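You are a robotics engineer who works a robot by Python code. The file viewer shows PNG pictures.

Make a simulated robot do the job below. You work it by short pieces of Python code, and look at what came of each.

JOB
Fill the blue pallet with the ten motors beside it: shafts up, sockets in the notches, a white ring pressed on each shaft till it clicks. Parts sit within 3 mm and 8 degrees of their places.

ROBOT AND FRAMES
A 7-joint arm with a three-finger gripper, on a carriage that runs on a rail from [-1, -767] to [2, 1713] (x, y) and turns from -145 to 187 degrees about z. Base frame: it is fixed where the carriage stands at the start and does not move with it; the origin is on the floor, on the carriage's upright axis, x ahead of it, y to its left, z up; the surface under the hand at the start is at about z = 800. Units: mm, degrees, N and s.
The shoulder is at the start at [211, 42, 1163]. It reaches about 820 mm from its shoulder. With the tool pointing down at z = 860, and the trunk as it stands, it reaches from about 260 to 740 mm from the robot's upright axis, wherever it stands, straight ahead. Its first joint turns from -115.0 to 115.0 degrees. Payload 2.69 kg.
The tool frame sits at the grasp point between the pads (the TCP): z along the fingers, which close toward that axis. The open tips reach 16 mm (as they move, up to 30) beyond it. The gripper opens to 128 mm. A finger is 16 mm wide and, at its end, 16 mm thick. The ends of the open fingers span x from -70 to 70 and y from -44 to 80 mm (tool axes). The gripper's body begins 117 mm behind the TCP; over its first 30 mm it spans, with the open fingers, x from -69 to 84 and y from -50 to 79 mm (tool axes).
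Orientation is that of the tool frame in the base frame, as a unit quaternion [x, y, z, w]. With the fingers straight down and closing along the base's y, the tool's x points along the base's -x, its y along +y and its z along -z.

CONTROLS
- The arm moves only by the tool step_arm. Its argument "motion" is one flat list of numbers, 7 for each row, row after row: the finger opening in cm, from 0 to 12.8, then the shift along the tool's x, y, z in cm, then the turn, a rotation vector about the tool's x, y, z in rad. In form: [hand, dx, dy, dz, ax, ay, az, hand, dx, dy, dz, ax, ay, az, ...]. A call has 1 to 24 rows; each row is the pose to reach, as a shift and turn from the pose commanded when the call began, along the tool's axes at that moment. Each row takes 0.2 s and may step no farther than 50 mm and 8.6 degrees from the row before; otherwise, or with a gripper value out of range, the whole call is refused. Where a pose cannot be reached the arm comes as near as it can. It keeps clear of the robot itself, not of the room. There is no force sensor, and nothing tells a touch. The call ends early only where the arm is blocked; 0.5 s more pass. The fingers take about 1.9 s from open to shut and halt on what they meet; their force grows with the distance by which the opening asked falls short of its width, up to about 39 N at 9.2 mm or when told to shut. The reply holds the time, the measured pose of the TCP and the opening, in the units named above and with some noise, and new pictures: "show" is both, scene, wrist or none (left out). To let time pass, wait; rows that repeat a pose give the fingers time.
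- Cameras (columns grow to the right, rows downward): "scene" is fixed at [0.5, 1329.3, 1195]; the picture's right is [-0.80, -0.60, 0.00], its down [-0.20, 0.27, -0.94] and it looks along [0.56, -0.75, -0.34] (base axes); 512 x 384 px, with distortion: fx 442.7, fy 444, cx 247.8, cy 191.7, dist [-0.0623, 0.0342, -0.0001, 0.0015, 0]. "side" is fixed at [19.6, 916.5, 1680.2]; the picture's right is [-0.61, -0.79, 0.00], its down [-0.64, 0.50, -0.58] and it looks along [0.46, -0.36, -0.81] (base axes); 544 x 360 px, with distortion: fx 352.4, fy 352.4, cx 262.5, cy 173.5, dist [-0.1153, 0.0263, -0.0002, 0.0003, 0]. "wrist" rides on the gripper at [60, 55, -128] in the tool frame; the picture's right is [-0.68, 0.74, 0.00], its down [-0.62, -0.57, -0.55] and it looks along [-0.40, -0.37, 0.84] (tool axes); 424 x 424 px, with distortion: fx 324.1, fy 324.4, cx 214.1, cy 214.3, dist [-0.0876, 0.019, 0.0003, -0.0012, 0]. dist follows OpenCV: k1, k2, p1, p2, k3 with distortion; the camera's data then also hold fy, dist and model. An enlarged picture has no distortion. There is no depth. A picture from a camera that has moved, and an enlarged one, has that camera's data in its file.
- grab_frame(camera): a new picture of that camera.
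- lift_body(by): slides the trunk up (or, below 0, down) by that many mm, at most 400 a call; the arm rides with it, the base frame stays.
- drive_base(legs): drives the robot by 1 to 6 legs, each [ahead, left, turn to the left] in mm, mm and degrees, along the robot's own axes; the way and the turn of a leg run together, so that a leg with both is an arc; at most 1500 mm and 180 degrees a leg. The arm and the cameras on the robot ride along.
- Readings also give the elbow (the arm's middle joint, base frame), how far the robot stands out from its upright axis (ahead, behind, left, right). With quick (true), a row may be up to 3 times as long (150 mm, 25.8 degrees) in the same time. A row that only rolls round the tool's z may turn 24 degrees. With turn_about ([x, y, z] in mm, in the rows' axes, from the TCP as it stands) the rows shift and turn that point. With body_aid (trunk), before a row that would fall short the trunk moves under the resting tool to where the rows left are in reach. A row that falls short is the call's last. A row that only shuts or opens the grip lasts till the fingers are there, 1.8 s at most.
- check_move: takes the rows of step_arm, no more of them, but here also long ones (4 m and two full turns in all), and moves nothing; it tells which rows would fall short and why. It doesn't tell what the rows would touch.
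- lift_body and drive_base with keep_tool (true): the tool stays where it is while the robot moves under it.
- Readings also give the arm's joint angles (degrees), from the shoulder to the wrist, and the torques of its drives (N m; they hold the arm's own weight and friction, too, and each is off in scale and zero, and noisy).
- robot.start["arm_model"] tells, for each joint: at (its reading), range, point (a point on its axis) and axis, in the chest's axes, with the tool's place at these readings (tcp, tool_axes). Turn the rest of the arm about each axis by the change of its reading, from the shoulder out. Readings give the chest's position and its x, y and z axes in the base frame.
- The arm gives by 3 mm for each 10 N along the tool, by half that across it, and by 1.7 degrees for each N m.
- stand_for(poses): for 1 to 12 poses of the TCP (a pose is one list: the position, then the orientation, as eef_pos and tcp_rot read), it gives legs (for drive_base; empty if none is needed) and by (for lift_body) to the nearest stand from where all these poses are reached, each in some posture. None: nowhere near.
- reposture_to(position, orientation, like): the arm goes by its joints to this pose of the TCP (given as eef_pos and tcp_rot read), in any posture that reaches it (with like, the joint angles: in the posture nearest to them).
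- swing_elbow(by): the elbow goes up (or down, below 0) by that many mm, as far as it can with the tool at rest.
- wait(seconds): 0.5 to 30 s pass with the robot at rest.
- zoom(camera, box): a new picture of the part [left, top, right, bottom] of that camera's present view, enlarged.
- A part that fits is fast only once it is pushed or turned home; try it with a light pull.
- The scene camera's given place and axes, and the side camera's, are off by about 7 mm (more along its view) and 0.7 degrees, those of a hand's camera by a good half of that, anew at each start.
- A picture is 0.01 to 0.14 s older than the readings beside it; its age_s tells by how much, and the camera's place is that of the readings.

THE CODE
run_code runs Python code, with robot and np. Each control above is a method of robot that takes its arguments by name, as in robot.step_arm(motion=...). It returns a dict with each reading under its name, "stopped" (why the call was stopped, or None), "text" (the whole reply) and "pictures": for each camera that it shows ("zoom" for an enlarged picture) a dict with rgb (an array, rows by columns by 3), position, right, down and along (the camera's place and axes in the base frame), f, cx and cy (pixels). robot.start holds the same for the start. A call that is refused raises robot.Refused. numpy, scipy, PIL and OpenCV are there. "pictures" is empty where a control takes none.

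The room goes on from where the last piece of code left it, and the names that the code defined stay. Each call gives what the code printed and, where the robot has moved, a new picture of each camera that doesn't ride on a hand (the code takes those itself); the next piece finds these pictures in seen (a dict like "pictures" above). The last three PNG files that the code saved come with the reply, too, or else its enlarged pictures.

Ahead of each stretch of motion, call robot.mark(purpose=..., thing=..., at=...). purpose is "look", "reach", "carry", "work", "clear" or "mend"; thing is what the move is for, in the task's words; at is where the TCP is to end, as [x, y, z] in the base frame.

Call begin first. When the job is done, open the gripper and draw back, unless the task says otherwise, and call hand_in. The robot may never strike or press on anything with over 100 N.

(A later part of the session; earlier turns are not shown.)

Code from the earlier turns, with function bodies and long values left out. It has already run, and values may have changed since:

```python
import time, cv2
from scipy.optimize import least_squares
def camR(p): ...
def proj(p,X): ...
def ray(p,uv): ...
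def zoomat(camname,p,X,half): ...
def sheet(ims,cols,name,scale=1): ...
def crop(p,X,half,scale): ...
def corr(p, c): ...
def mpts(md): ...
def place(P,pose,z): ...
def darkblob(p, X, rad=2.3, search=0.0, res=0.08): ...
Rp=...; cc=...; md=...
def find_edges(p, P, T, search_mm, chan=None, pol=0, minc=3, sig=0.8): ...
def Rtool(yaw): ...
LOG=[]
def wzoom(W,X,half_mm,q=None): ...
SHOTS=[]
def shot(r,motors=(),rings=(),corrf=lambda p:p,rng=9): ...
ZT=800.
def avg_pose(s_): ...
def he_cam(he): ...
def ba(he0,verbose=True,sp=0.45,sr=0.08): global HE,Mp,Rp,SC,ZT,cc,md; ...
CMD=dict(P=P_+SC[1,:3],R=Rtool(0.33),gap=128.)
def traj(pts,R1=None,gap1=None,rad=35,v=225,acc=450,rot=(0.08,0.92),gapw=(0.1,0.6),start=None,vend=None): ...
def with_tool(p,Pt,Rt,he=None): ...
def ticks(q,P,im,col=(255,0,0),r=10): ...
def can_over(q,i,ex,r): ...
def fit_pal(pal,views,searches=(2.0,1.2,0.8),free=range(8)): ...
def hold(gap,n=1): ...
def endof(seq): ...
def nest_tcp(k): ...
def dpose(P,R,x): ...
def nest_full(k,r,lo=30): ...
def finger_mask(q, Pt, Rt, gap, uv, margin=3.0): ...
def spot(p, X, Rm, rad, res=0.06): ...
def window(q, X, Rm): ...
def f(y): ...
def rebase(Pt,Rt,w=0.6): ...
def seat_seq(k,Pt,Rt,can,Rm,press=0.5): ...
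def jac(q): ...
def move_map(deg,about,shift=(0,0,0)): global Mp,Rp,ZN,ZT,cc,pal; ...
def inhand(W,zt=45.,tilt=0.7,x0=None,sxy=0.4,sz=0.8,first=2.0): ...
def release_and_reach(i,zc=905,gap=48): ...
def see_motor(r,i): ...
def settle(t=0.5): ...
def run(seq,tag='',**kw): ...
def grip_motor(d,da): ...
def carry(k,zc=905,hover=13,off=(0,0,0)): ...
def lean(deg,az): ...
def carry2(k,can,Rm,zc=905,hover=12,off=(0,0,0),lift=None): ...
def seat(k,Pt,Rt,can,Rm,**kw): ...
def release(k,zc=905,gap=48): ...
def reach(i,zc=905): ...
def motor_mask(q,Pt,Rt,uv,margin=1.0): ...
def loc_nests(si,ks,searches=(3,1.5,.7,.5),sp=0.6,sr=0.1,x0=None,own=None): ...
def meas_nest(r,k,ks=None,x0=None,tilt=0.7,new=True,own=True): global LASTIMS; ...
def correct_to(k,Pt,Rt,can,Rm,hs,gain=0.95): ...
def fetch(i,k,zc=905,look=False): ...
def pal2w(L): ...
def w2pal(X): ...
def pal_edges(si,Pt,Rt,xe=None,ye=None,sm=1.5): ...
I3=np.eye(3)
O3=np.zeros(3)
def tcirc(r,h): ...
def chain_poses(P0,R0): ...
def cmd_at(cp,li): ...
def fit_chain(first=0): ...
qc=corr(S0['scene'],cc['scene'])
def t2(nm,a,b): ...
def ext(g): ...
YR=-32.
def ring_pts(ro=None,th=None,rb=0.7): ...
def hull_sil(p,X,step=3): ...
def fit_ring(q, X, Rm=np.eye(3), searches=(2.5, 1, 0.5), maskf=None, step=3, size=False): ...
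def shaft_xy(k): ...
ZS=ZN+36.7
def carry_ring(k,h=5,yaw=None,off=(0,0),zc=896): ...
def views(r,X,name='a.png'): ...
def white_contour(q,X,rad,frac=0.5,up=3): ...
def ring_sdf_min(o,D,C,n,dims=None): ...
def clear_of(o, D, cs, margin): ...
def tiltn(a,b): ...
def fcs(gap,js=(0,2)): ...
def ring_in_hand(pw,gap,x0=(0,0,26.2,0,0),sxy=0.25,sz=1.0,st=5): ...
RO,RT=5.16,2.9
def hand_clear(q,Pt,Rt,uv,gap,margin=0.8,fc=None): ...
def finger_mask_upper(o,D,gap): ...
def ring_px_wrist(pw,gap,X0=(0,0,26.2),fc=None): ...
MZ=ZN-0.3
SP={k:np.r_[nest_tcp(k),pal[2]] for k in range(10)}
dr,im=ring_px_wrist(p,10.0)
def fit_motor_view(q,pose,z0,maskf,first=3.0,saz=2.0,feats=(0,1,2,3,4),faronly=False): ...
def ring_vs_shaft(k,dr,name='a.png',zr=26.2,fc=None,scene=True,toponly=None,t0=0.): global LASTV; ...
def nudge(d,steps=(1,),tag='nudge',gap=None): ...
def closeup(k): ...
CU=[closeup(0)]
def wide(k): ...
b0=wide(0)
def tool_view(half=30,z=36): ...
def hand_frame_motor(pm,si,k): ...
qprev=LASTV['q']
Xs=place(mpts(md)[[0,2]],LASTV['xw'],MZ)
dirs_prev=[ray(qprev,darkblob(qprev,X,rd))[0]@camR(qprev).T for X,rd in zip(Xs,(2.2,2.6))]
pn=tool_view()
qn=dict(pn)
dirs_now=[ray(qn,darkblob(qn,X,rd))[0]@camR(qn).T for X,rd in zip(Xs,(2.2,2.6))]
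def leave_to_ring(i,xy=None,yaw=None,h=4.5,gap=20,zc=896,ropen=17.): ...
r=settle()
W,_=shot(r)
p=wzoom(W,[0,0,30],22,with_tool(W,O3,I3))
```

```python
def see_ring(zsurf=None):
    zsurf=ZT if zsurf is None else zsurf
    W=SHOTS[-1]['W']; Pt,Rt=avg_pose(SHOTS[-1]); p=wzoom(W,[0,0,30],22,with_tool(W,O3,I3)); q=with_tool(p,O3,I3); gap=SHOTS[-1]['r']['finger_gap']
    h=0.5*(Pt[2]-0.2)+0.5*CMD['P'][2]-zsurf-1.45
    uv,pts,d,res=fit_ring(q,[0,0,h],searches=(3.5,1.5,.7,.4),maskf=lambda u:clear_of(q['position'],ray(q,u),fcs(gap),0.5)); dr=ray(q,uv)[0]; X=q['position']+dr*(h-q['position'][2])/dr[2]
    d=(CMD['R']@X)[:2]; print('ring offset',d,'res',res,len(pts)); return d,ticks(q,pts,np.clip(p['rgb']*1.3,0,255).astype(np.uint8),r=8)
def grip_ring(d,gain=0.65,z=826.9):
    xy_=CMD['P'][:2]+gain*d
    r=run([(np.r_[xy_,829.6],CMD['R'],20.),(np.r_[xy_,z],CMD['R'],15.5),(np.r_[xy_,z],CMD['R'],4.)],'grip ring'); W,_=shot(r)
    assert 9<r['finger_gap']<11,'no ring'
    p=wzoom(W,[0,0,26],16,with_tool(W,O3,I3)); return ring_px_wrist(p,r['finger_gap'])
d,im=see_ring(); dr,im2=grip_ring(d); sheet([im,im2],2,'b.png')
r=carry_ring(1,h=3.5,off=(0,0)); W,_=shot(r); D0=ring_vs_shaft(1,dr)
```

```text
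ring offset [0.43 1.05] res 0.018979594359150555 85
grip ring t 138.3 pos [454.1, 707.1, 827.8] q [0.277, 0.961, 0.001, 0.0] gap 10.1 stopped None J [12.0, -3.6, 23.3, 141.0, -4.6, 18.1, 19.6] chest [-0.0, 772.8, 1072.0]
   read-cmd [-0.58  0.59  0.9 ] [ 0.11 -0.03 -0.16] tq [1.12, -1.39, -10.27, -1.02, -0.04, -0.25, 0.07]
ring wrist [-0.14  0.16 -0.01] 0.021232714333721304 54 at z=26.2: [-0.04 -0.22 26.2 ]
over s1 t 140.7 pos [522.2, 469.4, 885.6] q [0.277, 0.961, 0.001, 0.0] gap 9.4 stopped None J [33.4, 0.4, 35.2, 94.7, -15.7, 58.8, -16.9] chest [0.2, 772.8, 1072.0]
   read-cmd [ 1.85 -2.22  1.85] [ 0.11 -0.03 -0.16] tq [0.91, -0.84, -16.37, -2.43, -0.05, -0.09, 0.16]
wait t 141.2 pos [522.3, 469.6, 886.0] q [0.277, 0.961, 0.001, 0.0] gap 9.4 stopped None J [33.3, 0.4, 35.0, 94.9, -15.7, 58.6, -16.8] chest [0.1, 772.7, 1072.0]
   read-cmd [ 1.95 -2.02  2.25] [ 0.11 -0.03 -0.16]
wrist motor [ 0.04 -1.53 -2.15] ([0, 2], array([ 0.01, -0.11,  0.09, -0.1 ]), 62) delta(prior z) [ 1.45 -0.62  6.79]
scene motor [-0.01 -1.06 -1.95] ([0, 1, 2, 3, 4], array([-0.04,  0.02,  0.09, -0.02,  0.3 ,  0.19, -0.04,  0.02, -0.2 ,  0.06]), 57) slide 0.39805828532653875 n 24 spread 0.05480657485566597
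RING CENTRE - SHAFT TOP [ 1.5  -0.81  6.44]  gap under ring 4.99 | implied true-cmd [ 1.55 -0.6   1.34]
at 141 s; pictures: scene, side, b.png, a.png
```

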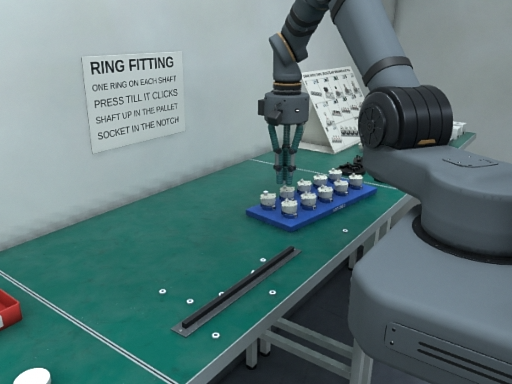

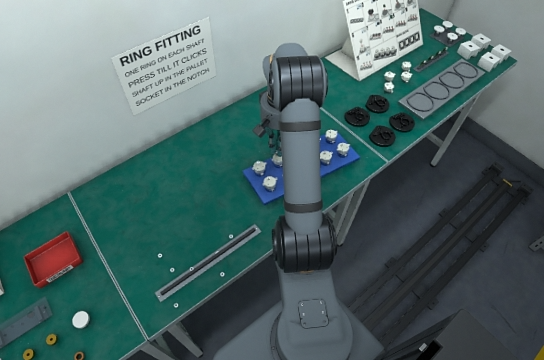

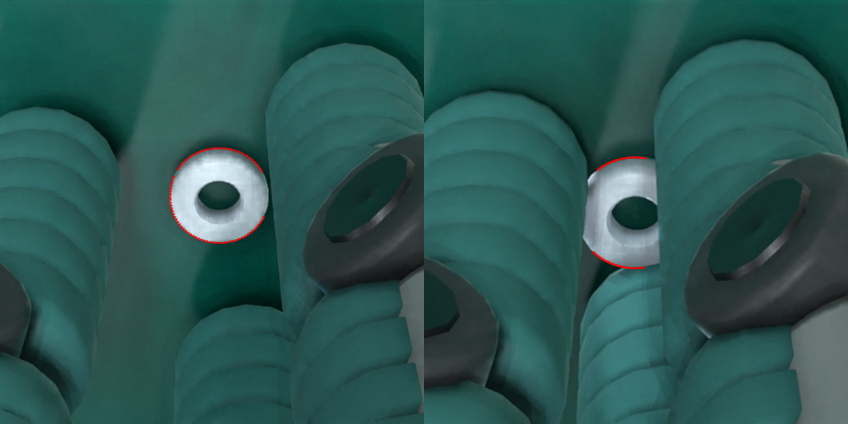

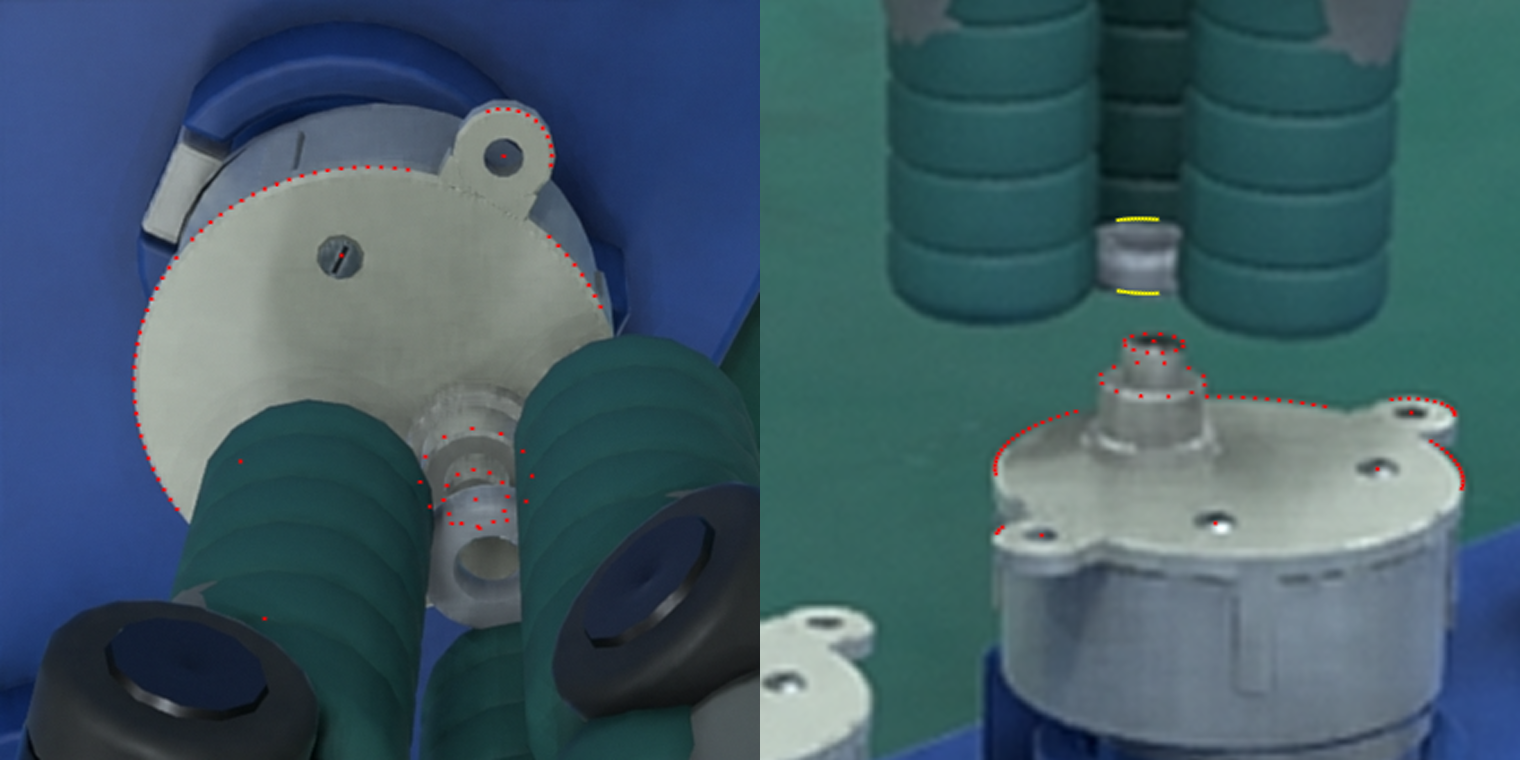

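```python
def ring_px_now(dr,fc=None,zr=26.2,first=0.7):
    W=SHOTS[-1]['W']; gap=SHOTS[-1]['r']['finger_gap']; ct,_=he_cam(HE); X=ct+dr*(zr-ct[2])/dr[2]
    pw=wzoom(W,X,16,with_tool(W,O3,I3)); q=with_tool(pw,O3,I3); fc=fc or fcs(gap-0.9); Rc=camR(q); d=np.zeros(2); M=ring_pts()*0.995
    for sm in(first,0.4,0.3):
        P,T=hull_sil(q,X+d@Rc[:2]+M,2); m=clear_of(q['position'],ray(q,proj(q,P)),fc,0.5); P,T=P[m],T[m]; front=(P-X-d@Rc[:2])@Rc[1]<0; E=[]
        for mm,ch,pol in((front,(-0.6,-0.2,1.3),-1),(~front,(1,0,0),0)):
            if mm.sum(): idx,e,n,sc=find_edges(q,P[mm],T[mm],sm,chan=ch,minc=0.6,pol=pol,sig=1.0); E.append((P[mm][idx]-d@Rc[:2],e,n))
        U,e,n=[np.vstack(a) for a in zip(*E)]
        s=least_squares(lambda y:np.r_[((proj(q,U+y@Rc[:2])-e)*n).sum(1)/sc/(0.2*sm),y[0]/0.15],d,loss='cauchy'); d=s.x
    print('ring now: shift',d,'n',[len(a[0]) for a in E],'res',np.median(abs(s.fun))*0.2*sm); dr2=X+d@Rc[:2]-ct
    im=ticks(q,U+d@Rc[:2],np.clip(pw['rgb']*1.4,0,255).astype(np.uint8),r=6); return dr2/np.linalg.norm(dr2),im
dr,im=ring_px_now(dr); D0=ring_vs_shaft(1,dr,None)
r=nudge([-1.1,-0.1,-3.0],(1,)); r=settle(); W,_=shot(r); dr,im2=ring_px_now(dr); sheet([im,im2],2,'b.png',1.5); D0=ring_vs_shaft(1,dr)
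```

```text
ring now: shift [-0.1  0. ] n [22, 23] res 0.014212702674549525
wrist motor [ 0.04 -1.53 -2.15] ([0, 2], array([ 0.01, -0.11,  0.09, -0.1 ]), 61) delta(prior z) [ 1.35 -0.65  6.79]
scene motor [-0.   -1.05 -1.98] ([0, 1, 2, 3, 4], array([-0.04,  0.01,  0.09, -0.02,  0.27,  0.21, -0.05,  0.02, -0.19,  0.06]), 58) slide 0.41125096333168665 n 25 spread 0.06475030998947348
RING CENTRE - SHAFT TOP [ 1.4  -0.85  6.43]  gap under ring 4.98 | implied true-cmd [ 1.56 -0.6   1.33]
nudge t 141.9 pos [520.7, 469.2, 881.3] q [0.277, 0.961, 0.001, 0.0] gap 9.4 stopped None J [33.4, 0.5, 35.2, 95.6, -15.4, 57.5, -16.6] chest [0.1, 772.8, 1072.0]
   read-cmd [ 1.45 -2.32  0.55] [ 0.11 -0.03 -0.16] tq [1.55, -0.84, -16.02, -2.45, -0.05, -0.16, 0.07]
wait t 142.4 pos [520.4, 469.1, 881.3] q [0.277, 0.961, 0.001, 0.0] gap 9.4 stopped None J [33.4, 0.5, 35.2, 95.6, -15.4, 57.5, -16.6] chest [0.1, 772.7, 1072.0]
   read-cmd [ 1.15 -2.42  0.55] [ 0.11 -0.03 -0.16]
ring now: shift [-0.02  0.02] n [22, 20] res 0.02457765980345873
wrist motor [ 0.33 -1.86 -2.12] ([0, 2], array([ 0.  , -0.12,  0.09, -0.1 ]), 60) delta(prior z) [-0.63 -1.09  3.22]
scene motor [-0.01 -1.01 -1.97] ([0, 1, 2, 3], array([-0.06,  0.02,  0.02, -0.01,  0.28,  0.21, -0.06, -0.  ]), 56) slide 0.6779359613671724 n 13 spread 0.03747719475454488
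RING CENTRE - SHAFT TOP [-0.55 -1.41  2.62]  gap under ring 1.17 | implied true-cmd [ 0.72 -1.04  0.52]
at 142 s; pictures: scene, side, b.png, a.png
```

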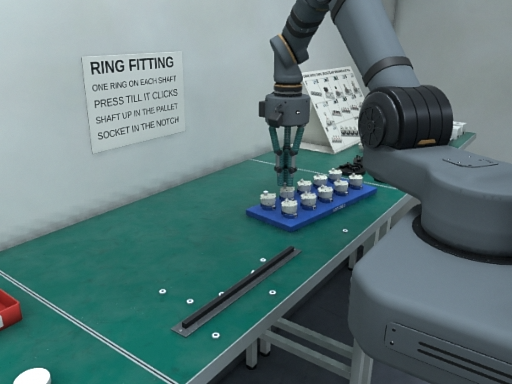

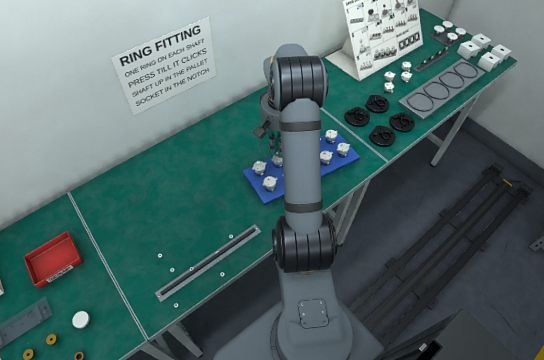

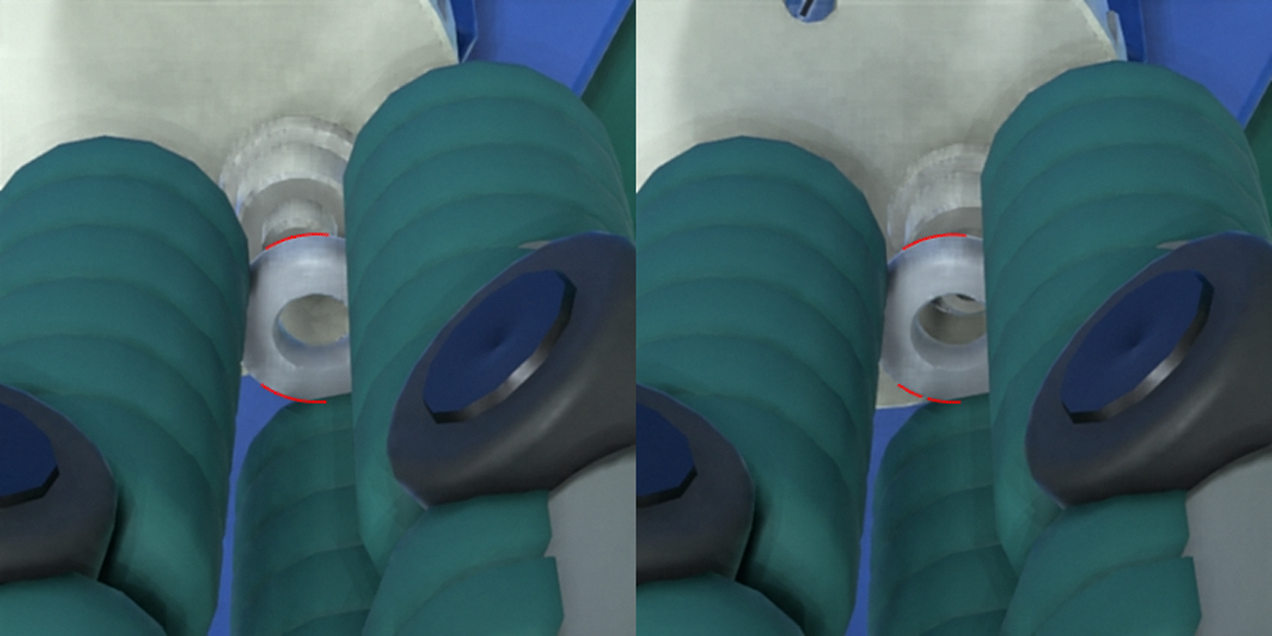

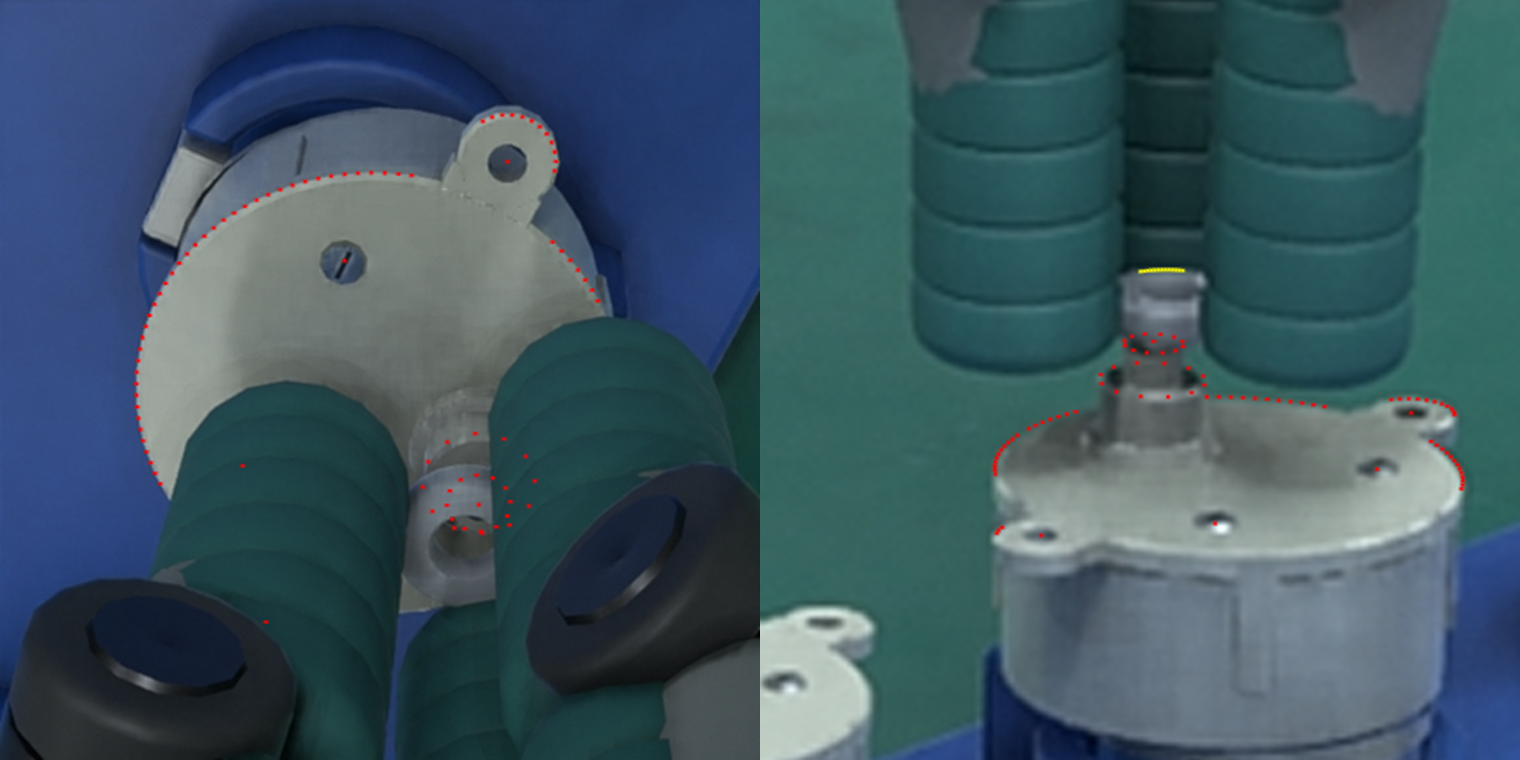

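```python
BIAS=np.array([-0.15,-0.3,0])
robot.mark(purpose='work',thing='white ring',at=[*map(float,CMD['P']+[0.4,1,-4])])
r=nudge([0.5,0.9,-3.2],(0.1,0.5,1),'press'); r=settle(); print(r['joint torques']); W,_=shot(r); D0=ring_vs_shaft(1,dr,None); sheet(closeup(1),2,'a.png')
```

```text
press t 143.5 pos [520.5, 471.5, 878.9] q [0.277, 0.961, 0.001, 0.0] gap 9.4 stopped None J [33.2, 0.5, 35.4, 96.1, -15.1, 56.6, -16.2] chest [0.1, 772.7, 1072.0]
   read-cmd [ 0.75 -0.92  1.35] [ 0.11 -0.03 -0.16] tq [1.26, -1.33, -15.68, -2.32, -0.09, -0.1, 0.14]
wait t 144.0 pos [520.4, 471.5, 878.8] q [0.277, 0.961, 0.001, 0.0] gap 9.4 stopped None J [33.2, 0.5, 35.5, 96.1, -15.1, 56.5, -16.2] chest [0.1, 772.8, 1072.0]
   read-cmd [ 0.65 -0.92  1.25] [ 0.11 -0.03 -0.16]
[1.22, -1.33, -15.98, -2.62, -0.11, -0.05, 0.13]
wrist motor [-1.03 -0.6  -1.86] ([0, 2], array([ 0.01, -0.13,  0.08, -0.1 ]), 58) delta(prior z) [-0.07  0.11 -0.64]
scene motor [-0.39 -0.79 -1.53] ([0, 1, 2, 3], array([-0.02,  0.01,  0.3 ,  0.01, -0.04,  0.11, -0.09, -0.09]), 39) slide 0.6950309055908173 n 13 spread 0.06996758060283481
RING CENTRE - SHAFT TOP [ 0.02 -0.22 -1.25]  gap under ring -2.70 | implied true-cmd [ 0.78 -0.76 -0.15]
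at 144 s; pictures: scene, side, a.png
```

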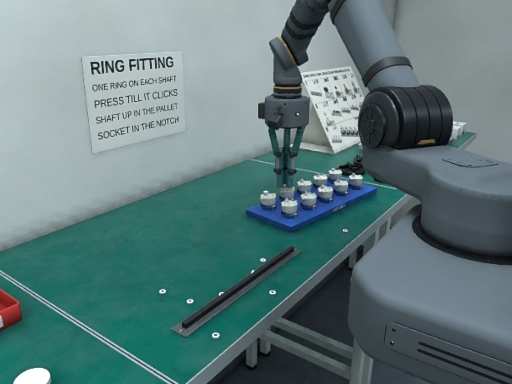

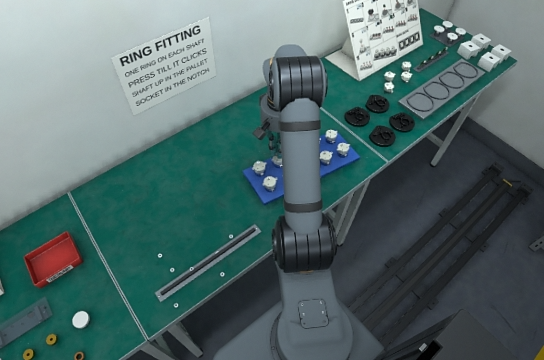

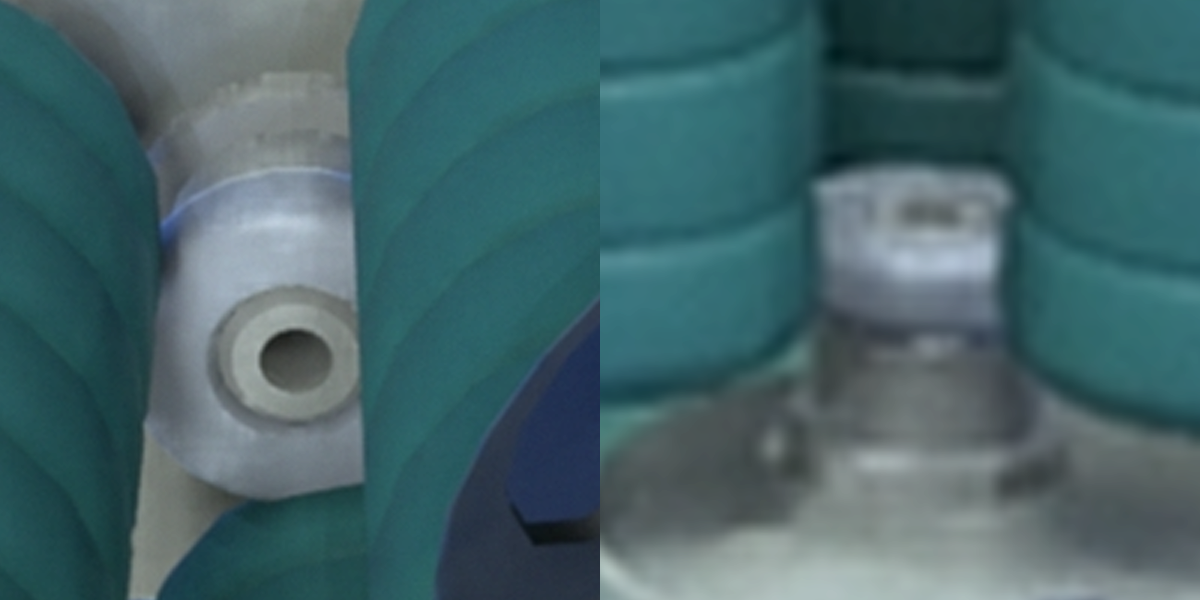

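```python
b0=wide(1)
r=nudge([0,0,2.2],(1,),'pull'); r=settle(); print(r['joint torques']); W,_=shot(r); sheet(closeup(1)+[b0,wide(1)],2,'a.png')
```

```text
pull t 144.6 pos [520.8, 472.0, 879.2] q [0.277, 0.961, 0.001, 0.0] gap 9.4 stopped None J [33.2, 0.5, 35.3, 96.1, -15.2, 56.8, -16.3] chest [0.1, 772.7, 1072.0]
   read-cmd [ 1.05 -0.42 -0.55] [ 0.11 -0.03 -0.16] tq [1.23, -1.48, -16.44, -2.82, -0.15, 0.08, 0.09]
wait t 145.1 pos [520.9, 472.0, 879.2] q [0.277, 0.961, 0.001, 0.0] gap 9.4 stopped None J [33.2, 0.5, 35.3, 96.1, -15.2, 56.8, -16.3] chest [0.1, 772.7, 1072.0]
   read-cmd [ 1.15 -0.42 -0.55] [ 0.11 -0.03 -0.16]
[1.32, -1.44, -16.02, -2.49, -0.09, -0.03, 0.11]
at 145 s; pictures: scene, side, a.png
```

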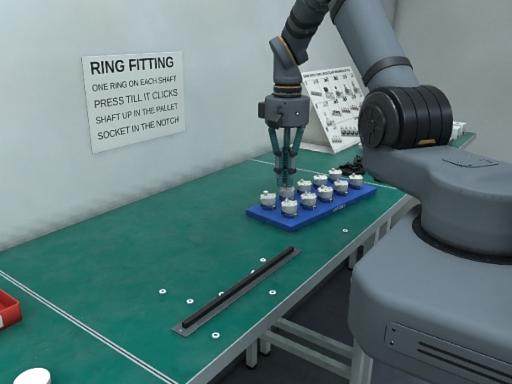

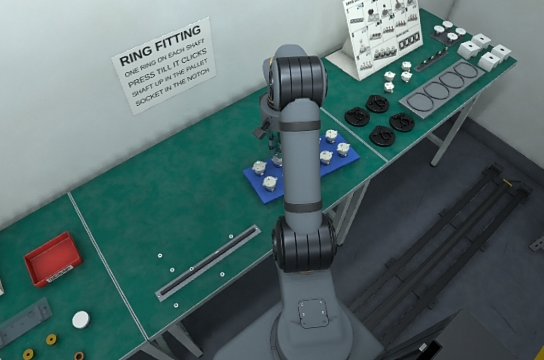

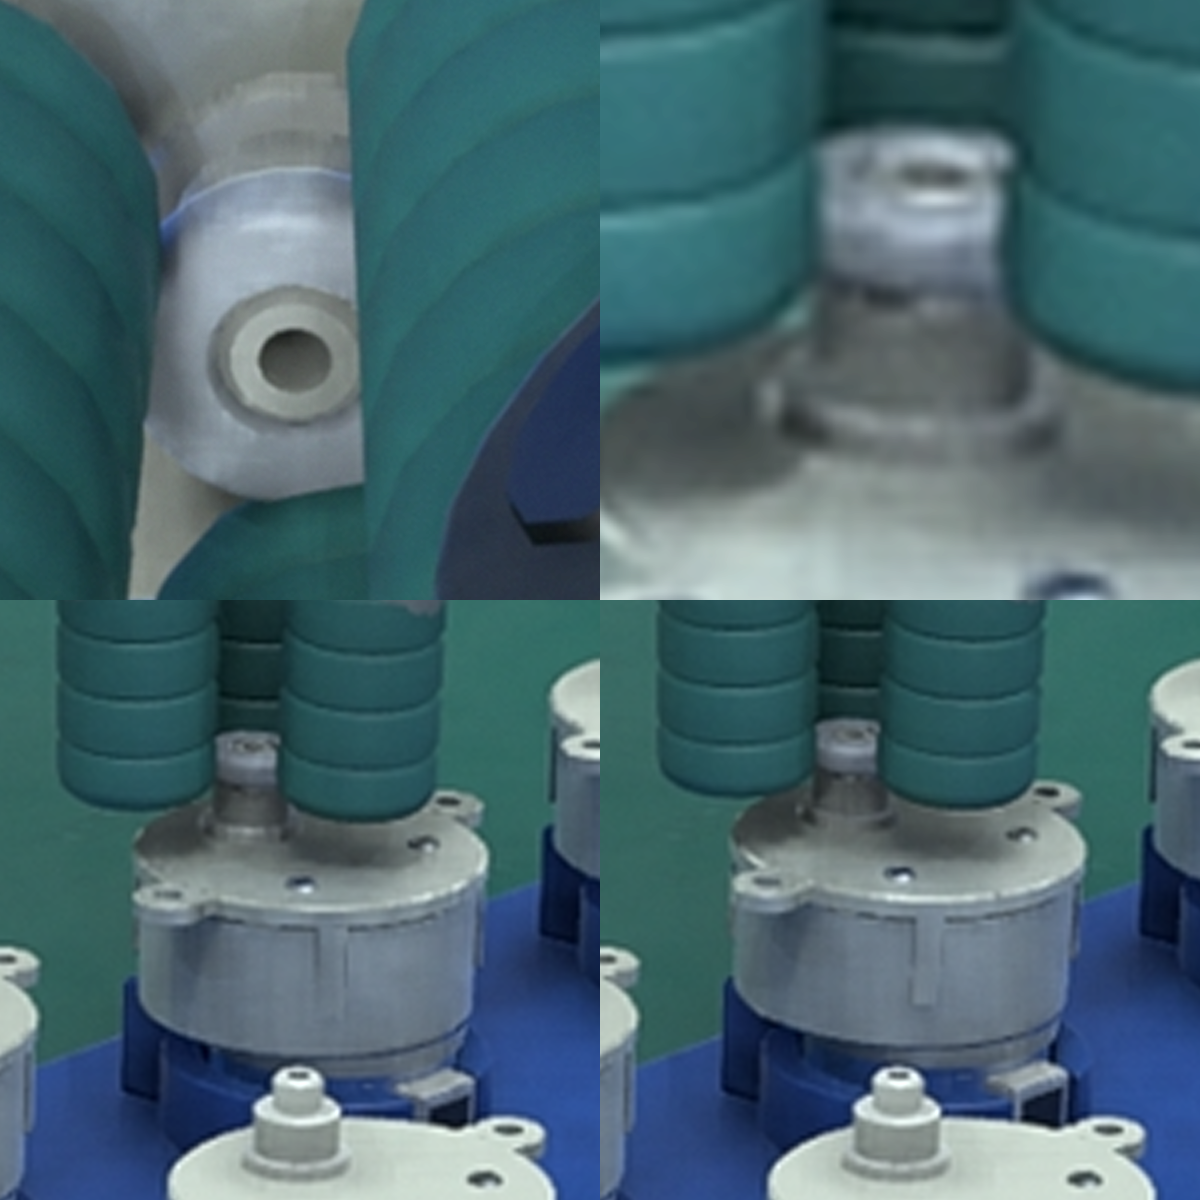

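```python
c0=closeup(1)
r=nudge([0,0,-10.5],(0.35,0.7,1),'press'); r=settle(); print(r['joint torques']); W,_=shot(r); D0=ring_vs_shaft(1,dr,None,toponly=True); sheet(c0+closeup(1),2,'a.png')
```

```text
press t 146.1 pos [520.8, 470.7, 877.5] q [0.277, 0.961, -0.003, 0.004] gap 9.4 stopped None J [33.1, 0.6, 35.4, 96.9, -14.7, 55.0, -15.7] chest [-0.7, 773.5, 1073.2]
   read-cmd [ 1.05 -1.72  8.25] [-0.46 -0.35 -0.16] tq [0.97, -1.21, -8.2, 0.71, -0.03, 0.53, 0.15]
wait t 146.6 pos [520.8, 470.8, 877.3] q [0.277, 0.961, -0.003, 0.004] gap 9.4 stopped None J [33.1, 0.6, 35.4, 97.0, -14.8, 55.0, -15.6] chest [-0.6, 773.4, 1073.0]
   read-cmd [ 1.05 -1.62  8.05] [-0.46 -0.35 -0.16]
[1.14, -1.36, -8.35, 0.27, -0.07, 0.53, 0.12]
wrist motor [-0.68 -0.97 -1.66] ([0, 2], array([ 0.02, -0.16,  0.07, -0.08]), 57) delta(prior z) [ 0.13 -0.09 -2.67]
scene motor [-0.61 -0.48 -1.7 ] ([0, 2, 3], array([-0.06,  0.  ,  0.26,  0.19, -0.11, -0.06]), 35) slide -1.7279501179683776 n 13 spread 0.0566532491458909
RING CENTRE - SHAFT TOP [-0.09  0.74 -1.17]  gap under ring -2.62 | implied true-cmd [0.49 0.42 8.22]
at 147 s; pictures: scene, side, a.png
```

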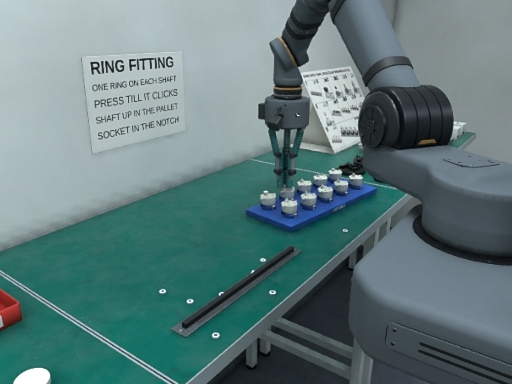

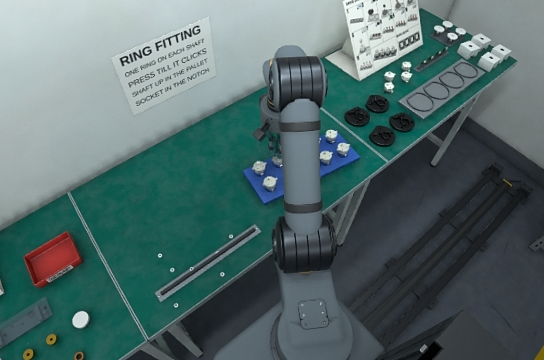

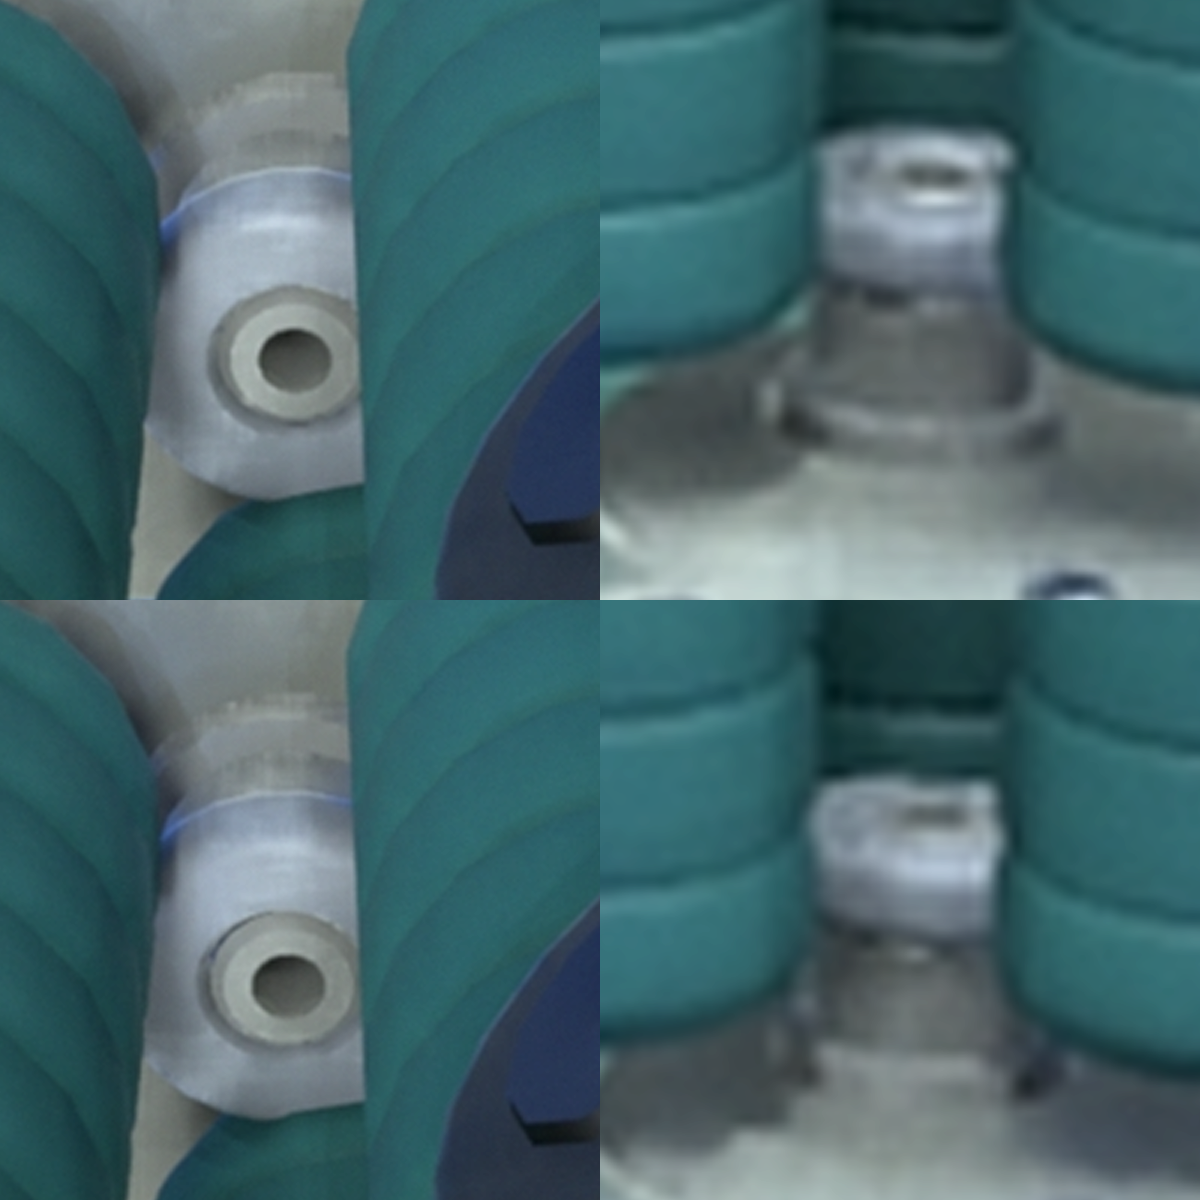

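```python
def pick_and_carry(i,k,**kw):
    r=leave_to_ring(i,**kw); shot(r); d,im=see_ring(); assert np.linalg.norm(d)<4
    dr,im2=grip_ring(d,z=827.1); r=carry_ring(k,h=2.3); shot(r); dr,im3=ring_px_now(dr); sheet([im,im2,im3],3,'b.png')
    return dr,ring_vs_shaft(k,dr)
r=nudge([0,0,7.2],(1,),'ease')
dr,D0=pick_and_carry(7,2)
```

```text
ease t 147.2 pos [519.5, 471.8, 878.0] q [0.277, 0.961, -0.002, 0.002] gap 9.4 stopped None J [33.1, 0.6, 35.3, 96.7, -14.9, 55.9, -15.9] chest [-0.0, 770.8, 1073.1]
   read-cmd [-0.25 -0.62  1.55] [-0.28 -0.16 -0.16] tq [1.41, -1.08, -14.56, -1.76, -0.13, 0.18, 0.12]
open t 147.7 pos [519.1, 471.1, 876.5] q [0.277, 0.961, -0.001, 0.001] gap 20.1 stopped None J [33.0, 0.6, 35.4, 96.8, -14.9, 55.6, -15.8] chest [0.2, 770.6, 1073.3]
   read-cmd [-0.65 -1.32  0.05] [-0.14 -0.08 -0.16] tq [1.29, -1.28, -16.06, -2.69, -0.13, 0.08, 0.08]
around r7 t 149.9 pos [336.2, 519.9, 831.9] q [0.275, 0.961, 0.0, -0.001] gap 20.1 stopped None J [41.7, 2.0, 19.9, 146.8, -3.5, 15.5, -15.5] chest [0.3, 770.6, 1073.2]
   read-cmd [-1.32 -0.17 -0.99] [0.03 0.11 0.06] tq [1.13, -0.95, -10.14, -0.38, -0.17, -0.06, 0.17]
ring offset [0.83 0.75] res 0.01838737156069743 83
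grip ring t 151.4 pos [338.0, 520.9, 827.8] q [0.275, 0.961, -0.001, 0.0] gap 10.0 stopped None J [36.7, 10.1, 21.1, 146.7, -3.7, 14.0, -17.7] chest [-0.1, 770.8, 1073.4]
   read-cmd [-0.06  0.34  0.7 ] [-0.11  0.03  0.06] tq [0.93, -0.75, -9.5, -0.44, -0.19, -0.17, 0.14]
ring wrist [ 0.1  -0.36 -0.  ] 0.024616273032732165 54 at z=26.2: [ 0.24  0.36 26.2 ]
over s2 t 153.8 pos [511.3, 406.4, 881.6] q [0.275, 0.961, -0.001, 0.0] gap 10.0 stopped None J [37.2, 3.1, 40.5, 84.9, -17.3, 63.9, -25.2] chest [0.2, 770.7, 1073.4]
   read-cmd [ 1.3  -0.03 -0.95] [-0.11  0.03  0.06] tq [1.03, -0.97, -17.8, -2.65, -0.05, -0.13, 0.18]
wait t 154.3 pos [511.3, 406.6, 881.7] q [0.275, 0.961, -0.001, 0.0] gap 10.0 stopped None J [37.1, 3.2, 40.5, 85.0, -17.3, 63.8, -25.2] chest [0.2, 770.6, 1073.4]
   read-cmd [ 1.3   0.17 -0.85] [-0.11  0.03  0.06]
ring now: shift [-0.01 -0.05] n [26, 26] res 0.029769461026777917
wrist motor [-0.52 -0.37  0.11] ([0, 2], array([ 0.01, -0.13,  0.08, -0.09]), 58) delta(prior z) [0.72 0.63 2.91]
scene motor [-0.33  0.2   0.08] ([0, 1, 2, 3], array([-0.03,  0.01,  0.03, -0.02,  0.26,  0.22, -0.16,  0.03]), 59) slide 0.4988678587721368 n 15 spread 0.02021832676171432
RING CENTRE - SHAFT TOP [0.78 0.4  2.48]  gap under ring 1.03 | implied true-cmd [ 0.81 -0.06 -1.42]
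at 154 s; pictures: scene, side, b.png, a.png
```

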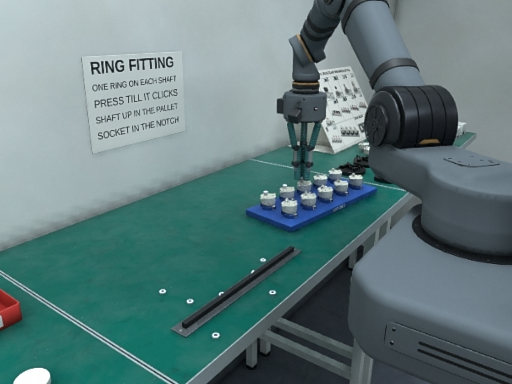

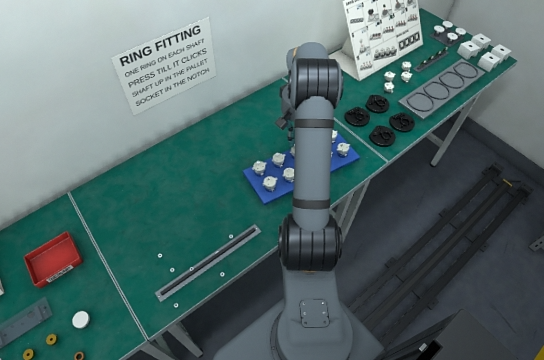

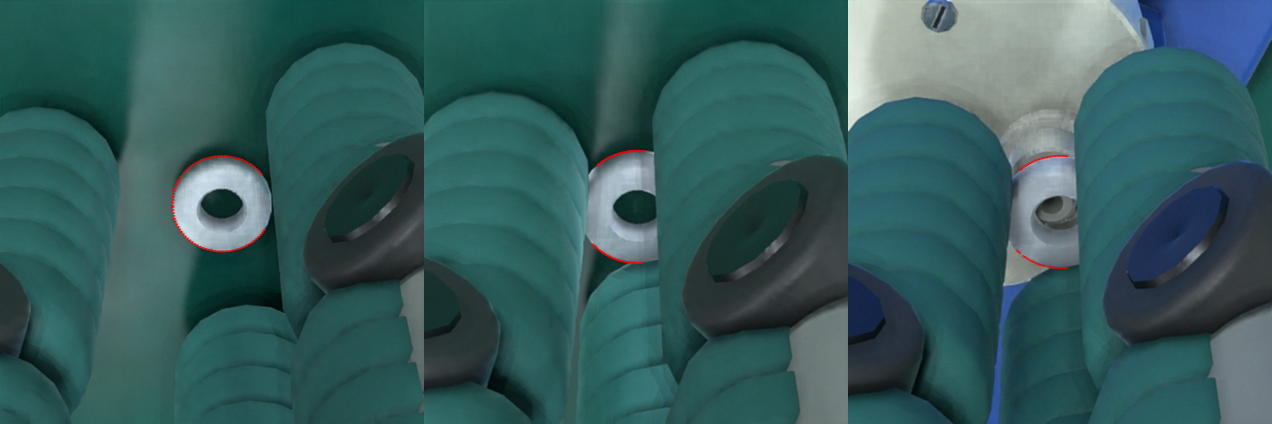

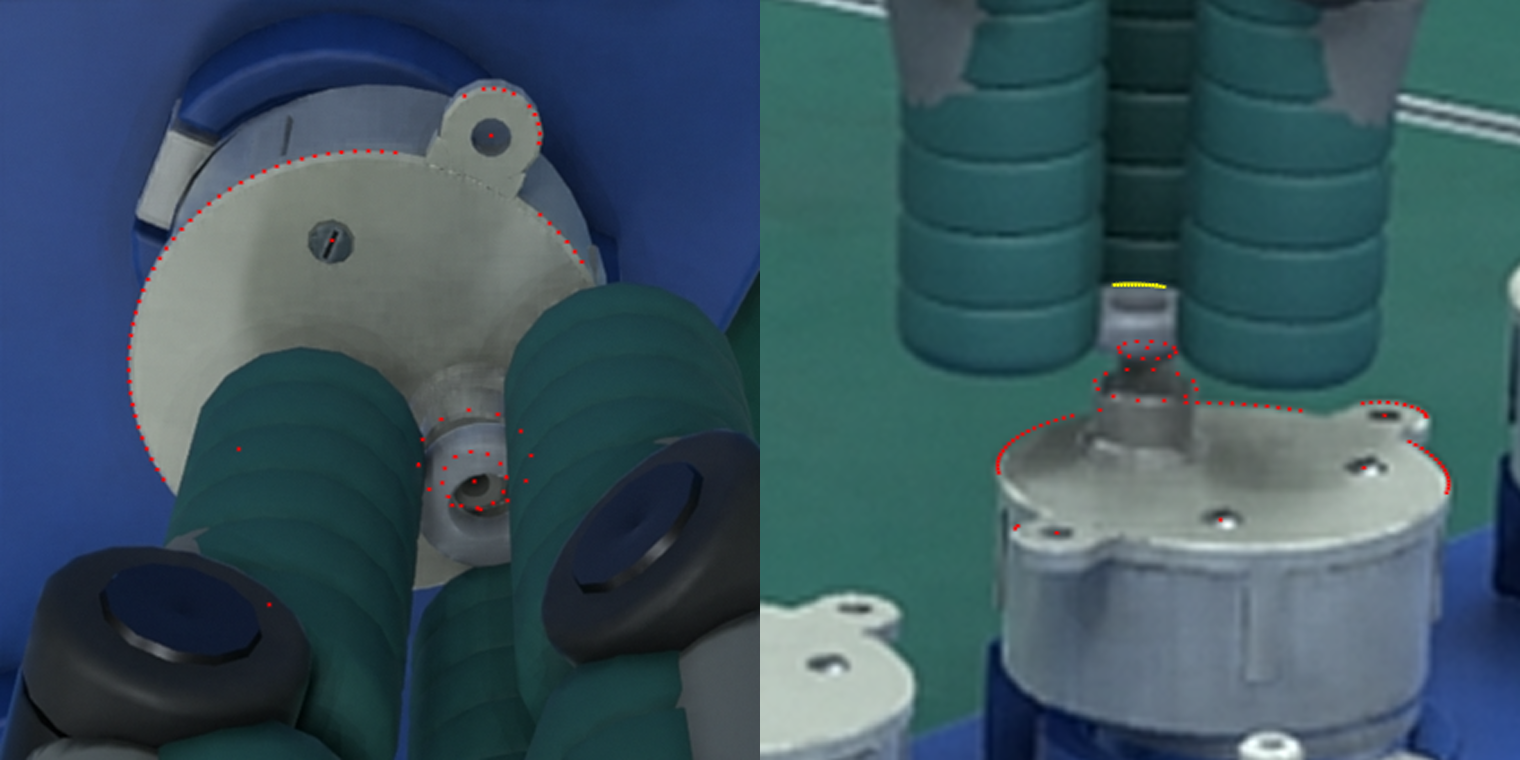

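```python
def put_on(k,dr,D0,drift=(-0.3,0.0),fc=None,zr=26.2):
    e=LOG[-1][1]['ringerr']; d=-(D0-BIAS)[:2]-np.array(drift); dz=-(D0[2]+1.2)-0.5*(0-e[2])
    robot.mark(purpose='work',thing='white ring',at=[*map(float,CMD['P']+[*d,dz])])
    f0=max(0.05,(D0[2]-RT/2-1.2)/-dz)
    r=nudge([*d,dz],(f0,f0+(1-f0)*0.45,1),'press'); r=settle(); shot(r); D=ring_vs_shaft(k,dr,toponly=True,fc=fc,zr=zr); print('tq',r['joint torques']); return D
def motor_lift(k,ref):
    # rise of the motor's ear in the scene picture since ref
    a=cv2.cvtColor(ref,cv2.COLOR_RGB2GRAY).astype(np.float32); w=wide(k); b=cv2.cvtColor(w,cv2.COLOR_RGB2GRAY).astype(np.float32)
    T=a[262:345,150:470]; sc=cv2.matchTemplate(b[202:385,130:490],T,cv2.TM_CCOEFF_NORMED); iy,ix=np.unravel_index(sc.argmax(),sc.shape)
    s=4*2630/np.linalg.norm(np.r_[SP[k][:2],ZS]-qc['position']); return (60-iy)/s/0.94,sc.max(),w
def press_home(k,D,over=5.5):
    e=LOG[-1][1]['ringerr']; pre=max(0,e[2]-0.2)   # overtravel already there
    down=over-pre+max(0,D[2]+1.3)
    r=nudge([0,0,-down],(0.5,1),'press'); print('pressed tq',r['joint torques']); ref=wide(k)
    r=nudge([0,0,over+2.2],(0.7,1),'pull'); r=settle(); shot(r); h,c,w=motor_lift(k,ref); print('MOTOR LIFTED %.2f (match %.2f)'%(h,c))
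    sheet([cv2.resize(i,(450,450)) for i in closeup(k)+[ref,w]],4,'c.png'); assert h>0.6,'not fast?'
    r=nudge([0,0,-(h+0.7)],(1,),'press'); return h
D=put_on(2,dr,D0)
if D[2]<0.3: press_home(2,D)
```

```text
press t 155.1 pos [509.9, 405.4, 879.5] q [0.277, 0.961, 0.001, 0.001] gap 10.0 stopped None J [37.2, 3.3, 40.7, 85.4, -17.0, 63.1, -25.2] chest [0.2, 770.7, 1073.4]
   read-cmd [ 0.54 -0.33  1.33] [ 0.08 -0.14 -0.16] tq [1.85, -0.39, -15.88, -2.11, -0.21, -0.07, 0.15]
wait t 155.6 pos [509.8, 405.1, 877.6] q [0.277, 0.961, 0.001, 0.001] gap 10.0 stopped None J [37.3, 3.3, 40.7, 85.5, -17.0, 62.9, -25.2] chest [0.2, 770.7, 1073.4]
   read-cmd [ 0.44 -0.63 -0.57] [ 0.08 -0.14 -0.16]
wrist motor [-1.19 -0.33 -0.52] ([0, 2], array([ 0.04, -0.17,  0.08, -0.05]), 52) delta(prior z) [-0.13 -0.13 -1.25]
scene motor [-0.65 -1.15 -0.65] ([0, 2, 3], array([-0.06,  0.02,  0.28,  0.14, -0.13, -0.21]), 29) slide -0.03996055209886669 n 15 spread 0.0333759632772517
RING CENTRE - SHAFT TOP [-0.14 -0.12 -1.21]  gap under ring -2.66 | implied true-cmd [ 0.47  0.09 -0.72]
tq [1.72, -0.8, -16.69, -2.35, -0.31, 0.02, 0.14]
press t 156.3 pos [510.0, 405.3, 877.2] q [0.277, 0.961, -0.001, 0.004] gap 10.0 stopped None J [37.2, 3.3, 40.7, 85.9, -16.8, 62.2, -24.9] chest [0.3, 772.8, 1073.6]
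   read-cmd [ 0.64 -0.43  4.62] [-0.24 -0.41 -0.16] tq [1.24, -0.67, -11.87, -0.38, -0.2, 0.37, 0.18]
pressed tq [1.24, -0.67, -11.87, -0.38, -0.2, 0.37, 0.18]
pull t 157.0 pos [508.1, 404.8, 879.6] q [0.277, 0.961, 0.0, 0.0] gap 10.0 stopped None J [37.3, 3.3, 40.5, 85.4, -17.1, 63.3, -25.3] chest [0.0, 772.0, 1073.5]
   read-cmd [-1.26 -0.93 -0.68] [ 0.    0.   -0.16] tq [1.47, -1.16, -17.5, -2.8, -0.17, -0.03, 0.11]
wait t 157.5 pos [508.5, 404.8, 879.6] q [0.277, 0.961, 0.0, 0.0] gap 10.0 stopped None J [37.3, 3.3, 40.5, 85.4, -17.1, 63.3, -25.3] chest [0.1, 771.9, 1073.6]
   read-cmd [-0.86 -0.93 -0.68] [ 0.    0.   -0.16]
MOTOR LIFTED 1.67 (match 0.89)
press t 157.9 pos [510.2, 406.1, 878.0] q [0.277, 0.961, 0.0, 0.0] gap 10.0 stopped None J [37.2, 3.3, 40.8, 85.4, -17.0, 63.0, -25.1] chest [0.1, 772.0, 1073.6]
   read-cmd [0.84 0.37 0.09] [ 0.    0.   -0.16] tq [1.09, -1.46, -17.3, -2.65, -0.14, 0.09, 0.17]
at 158 s; pictures: scene, side, a.png, c.png
```

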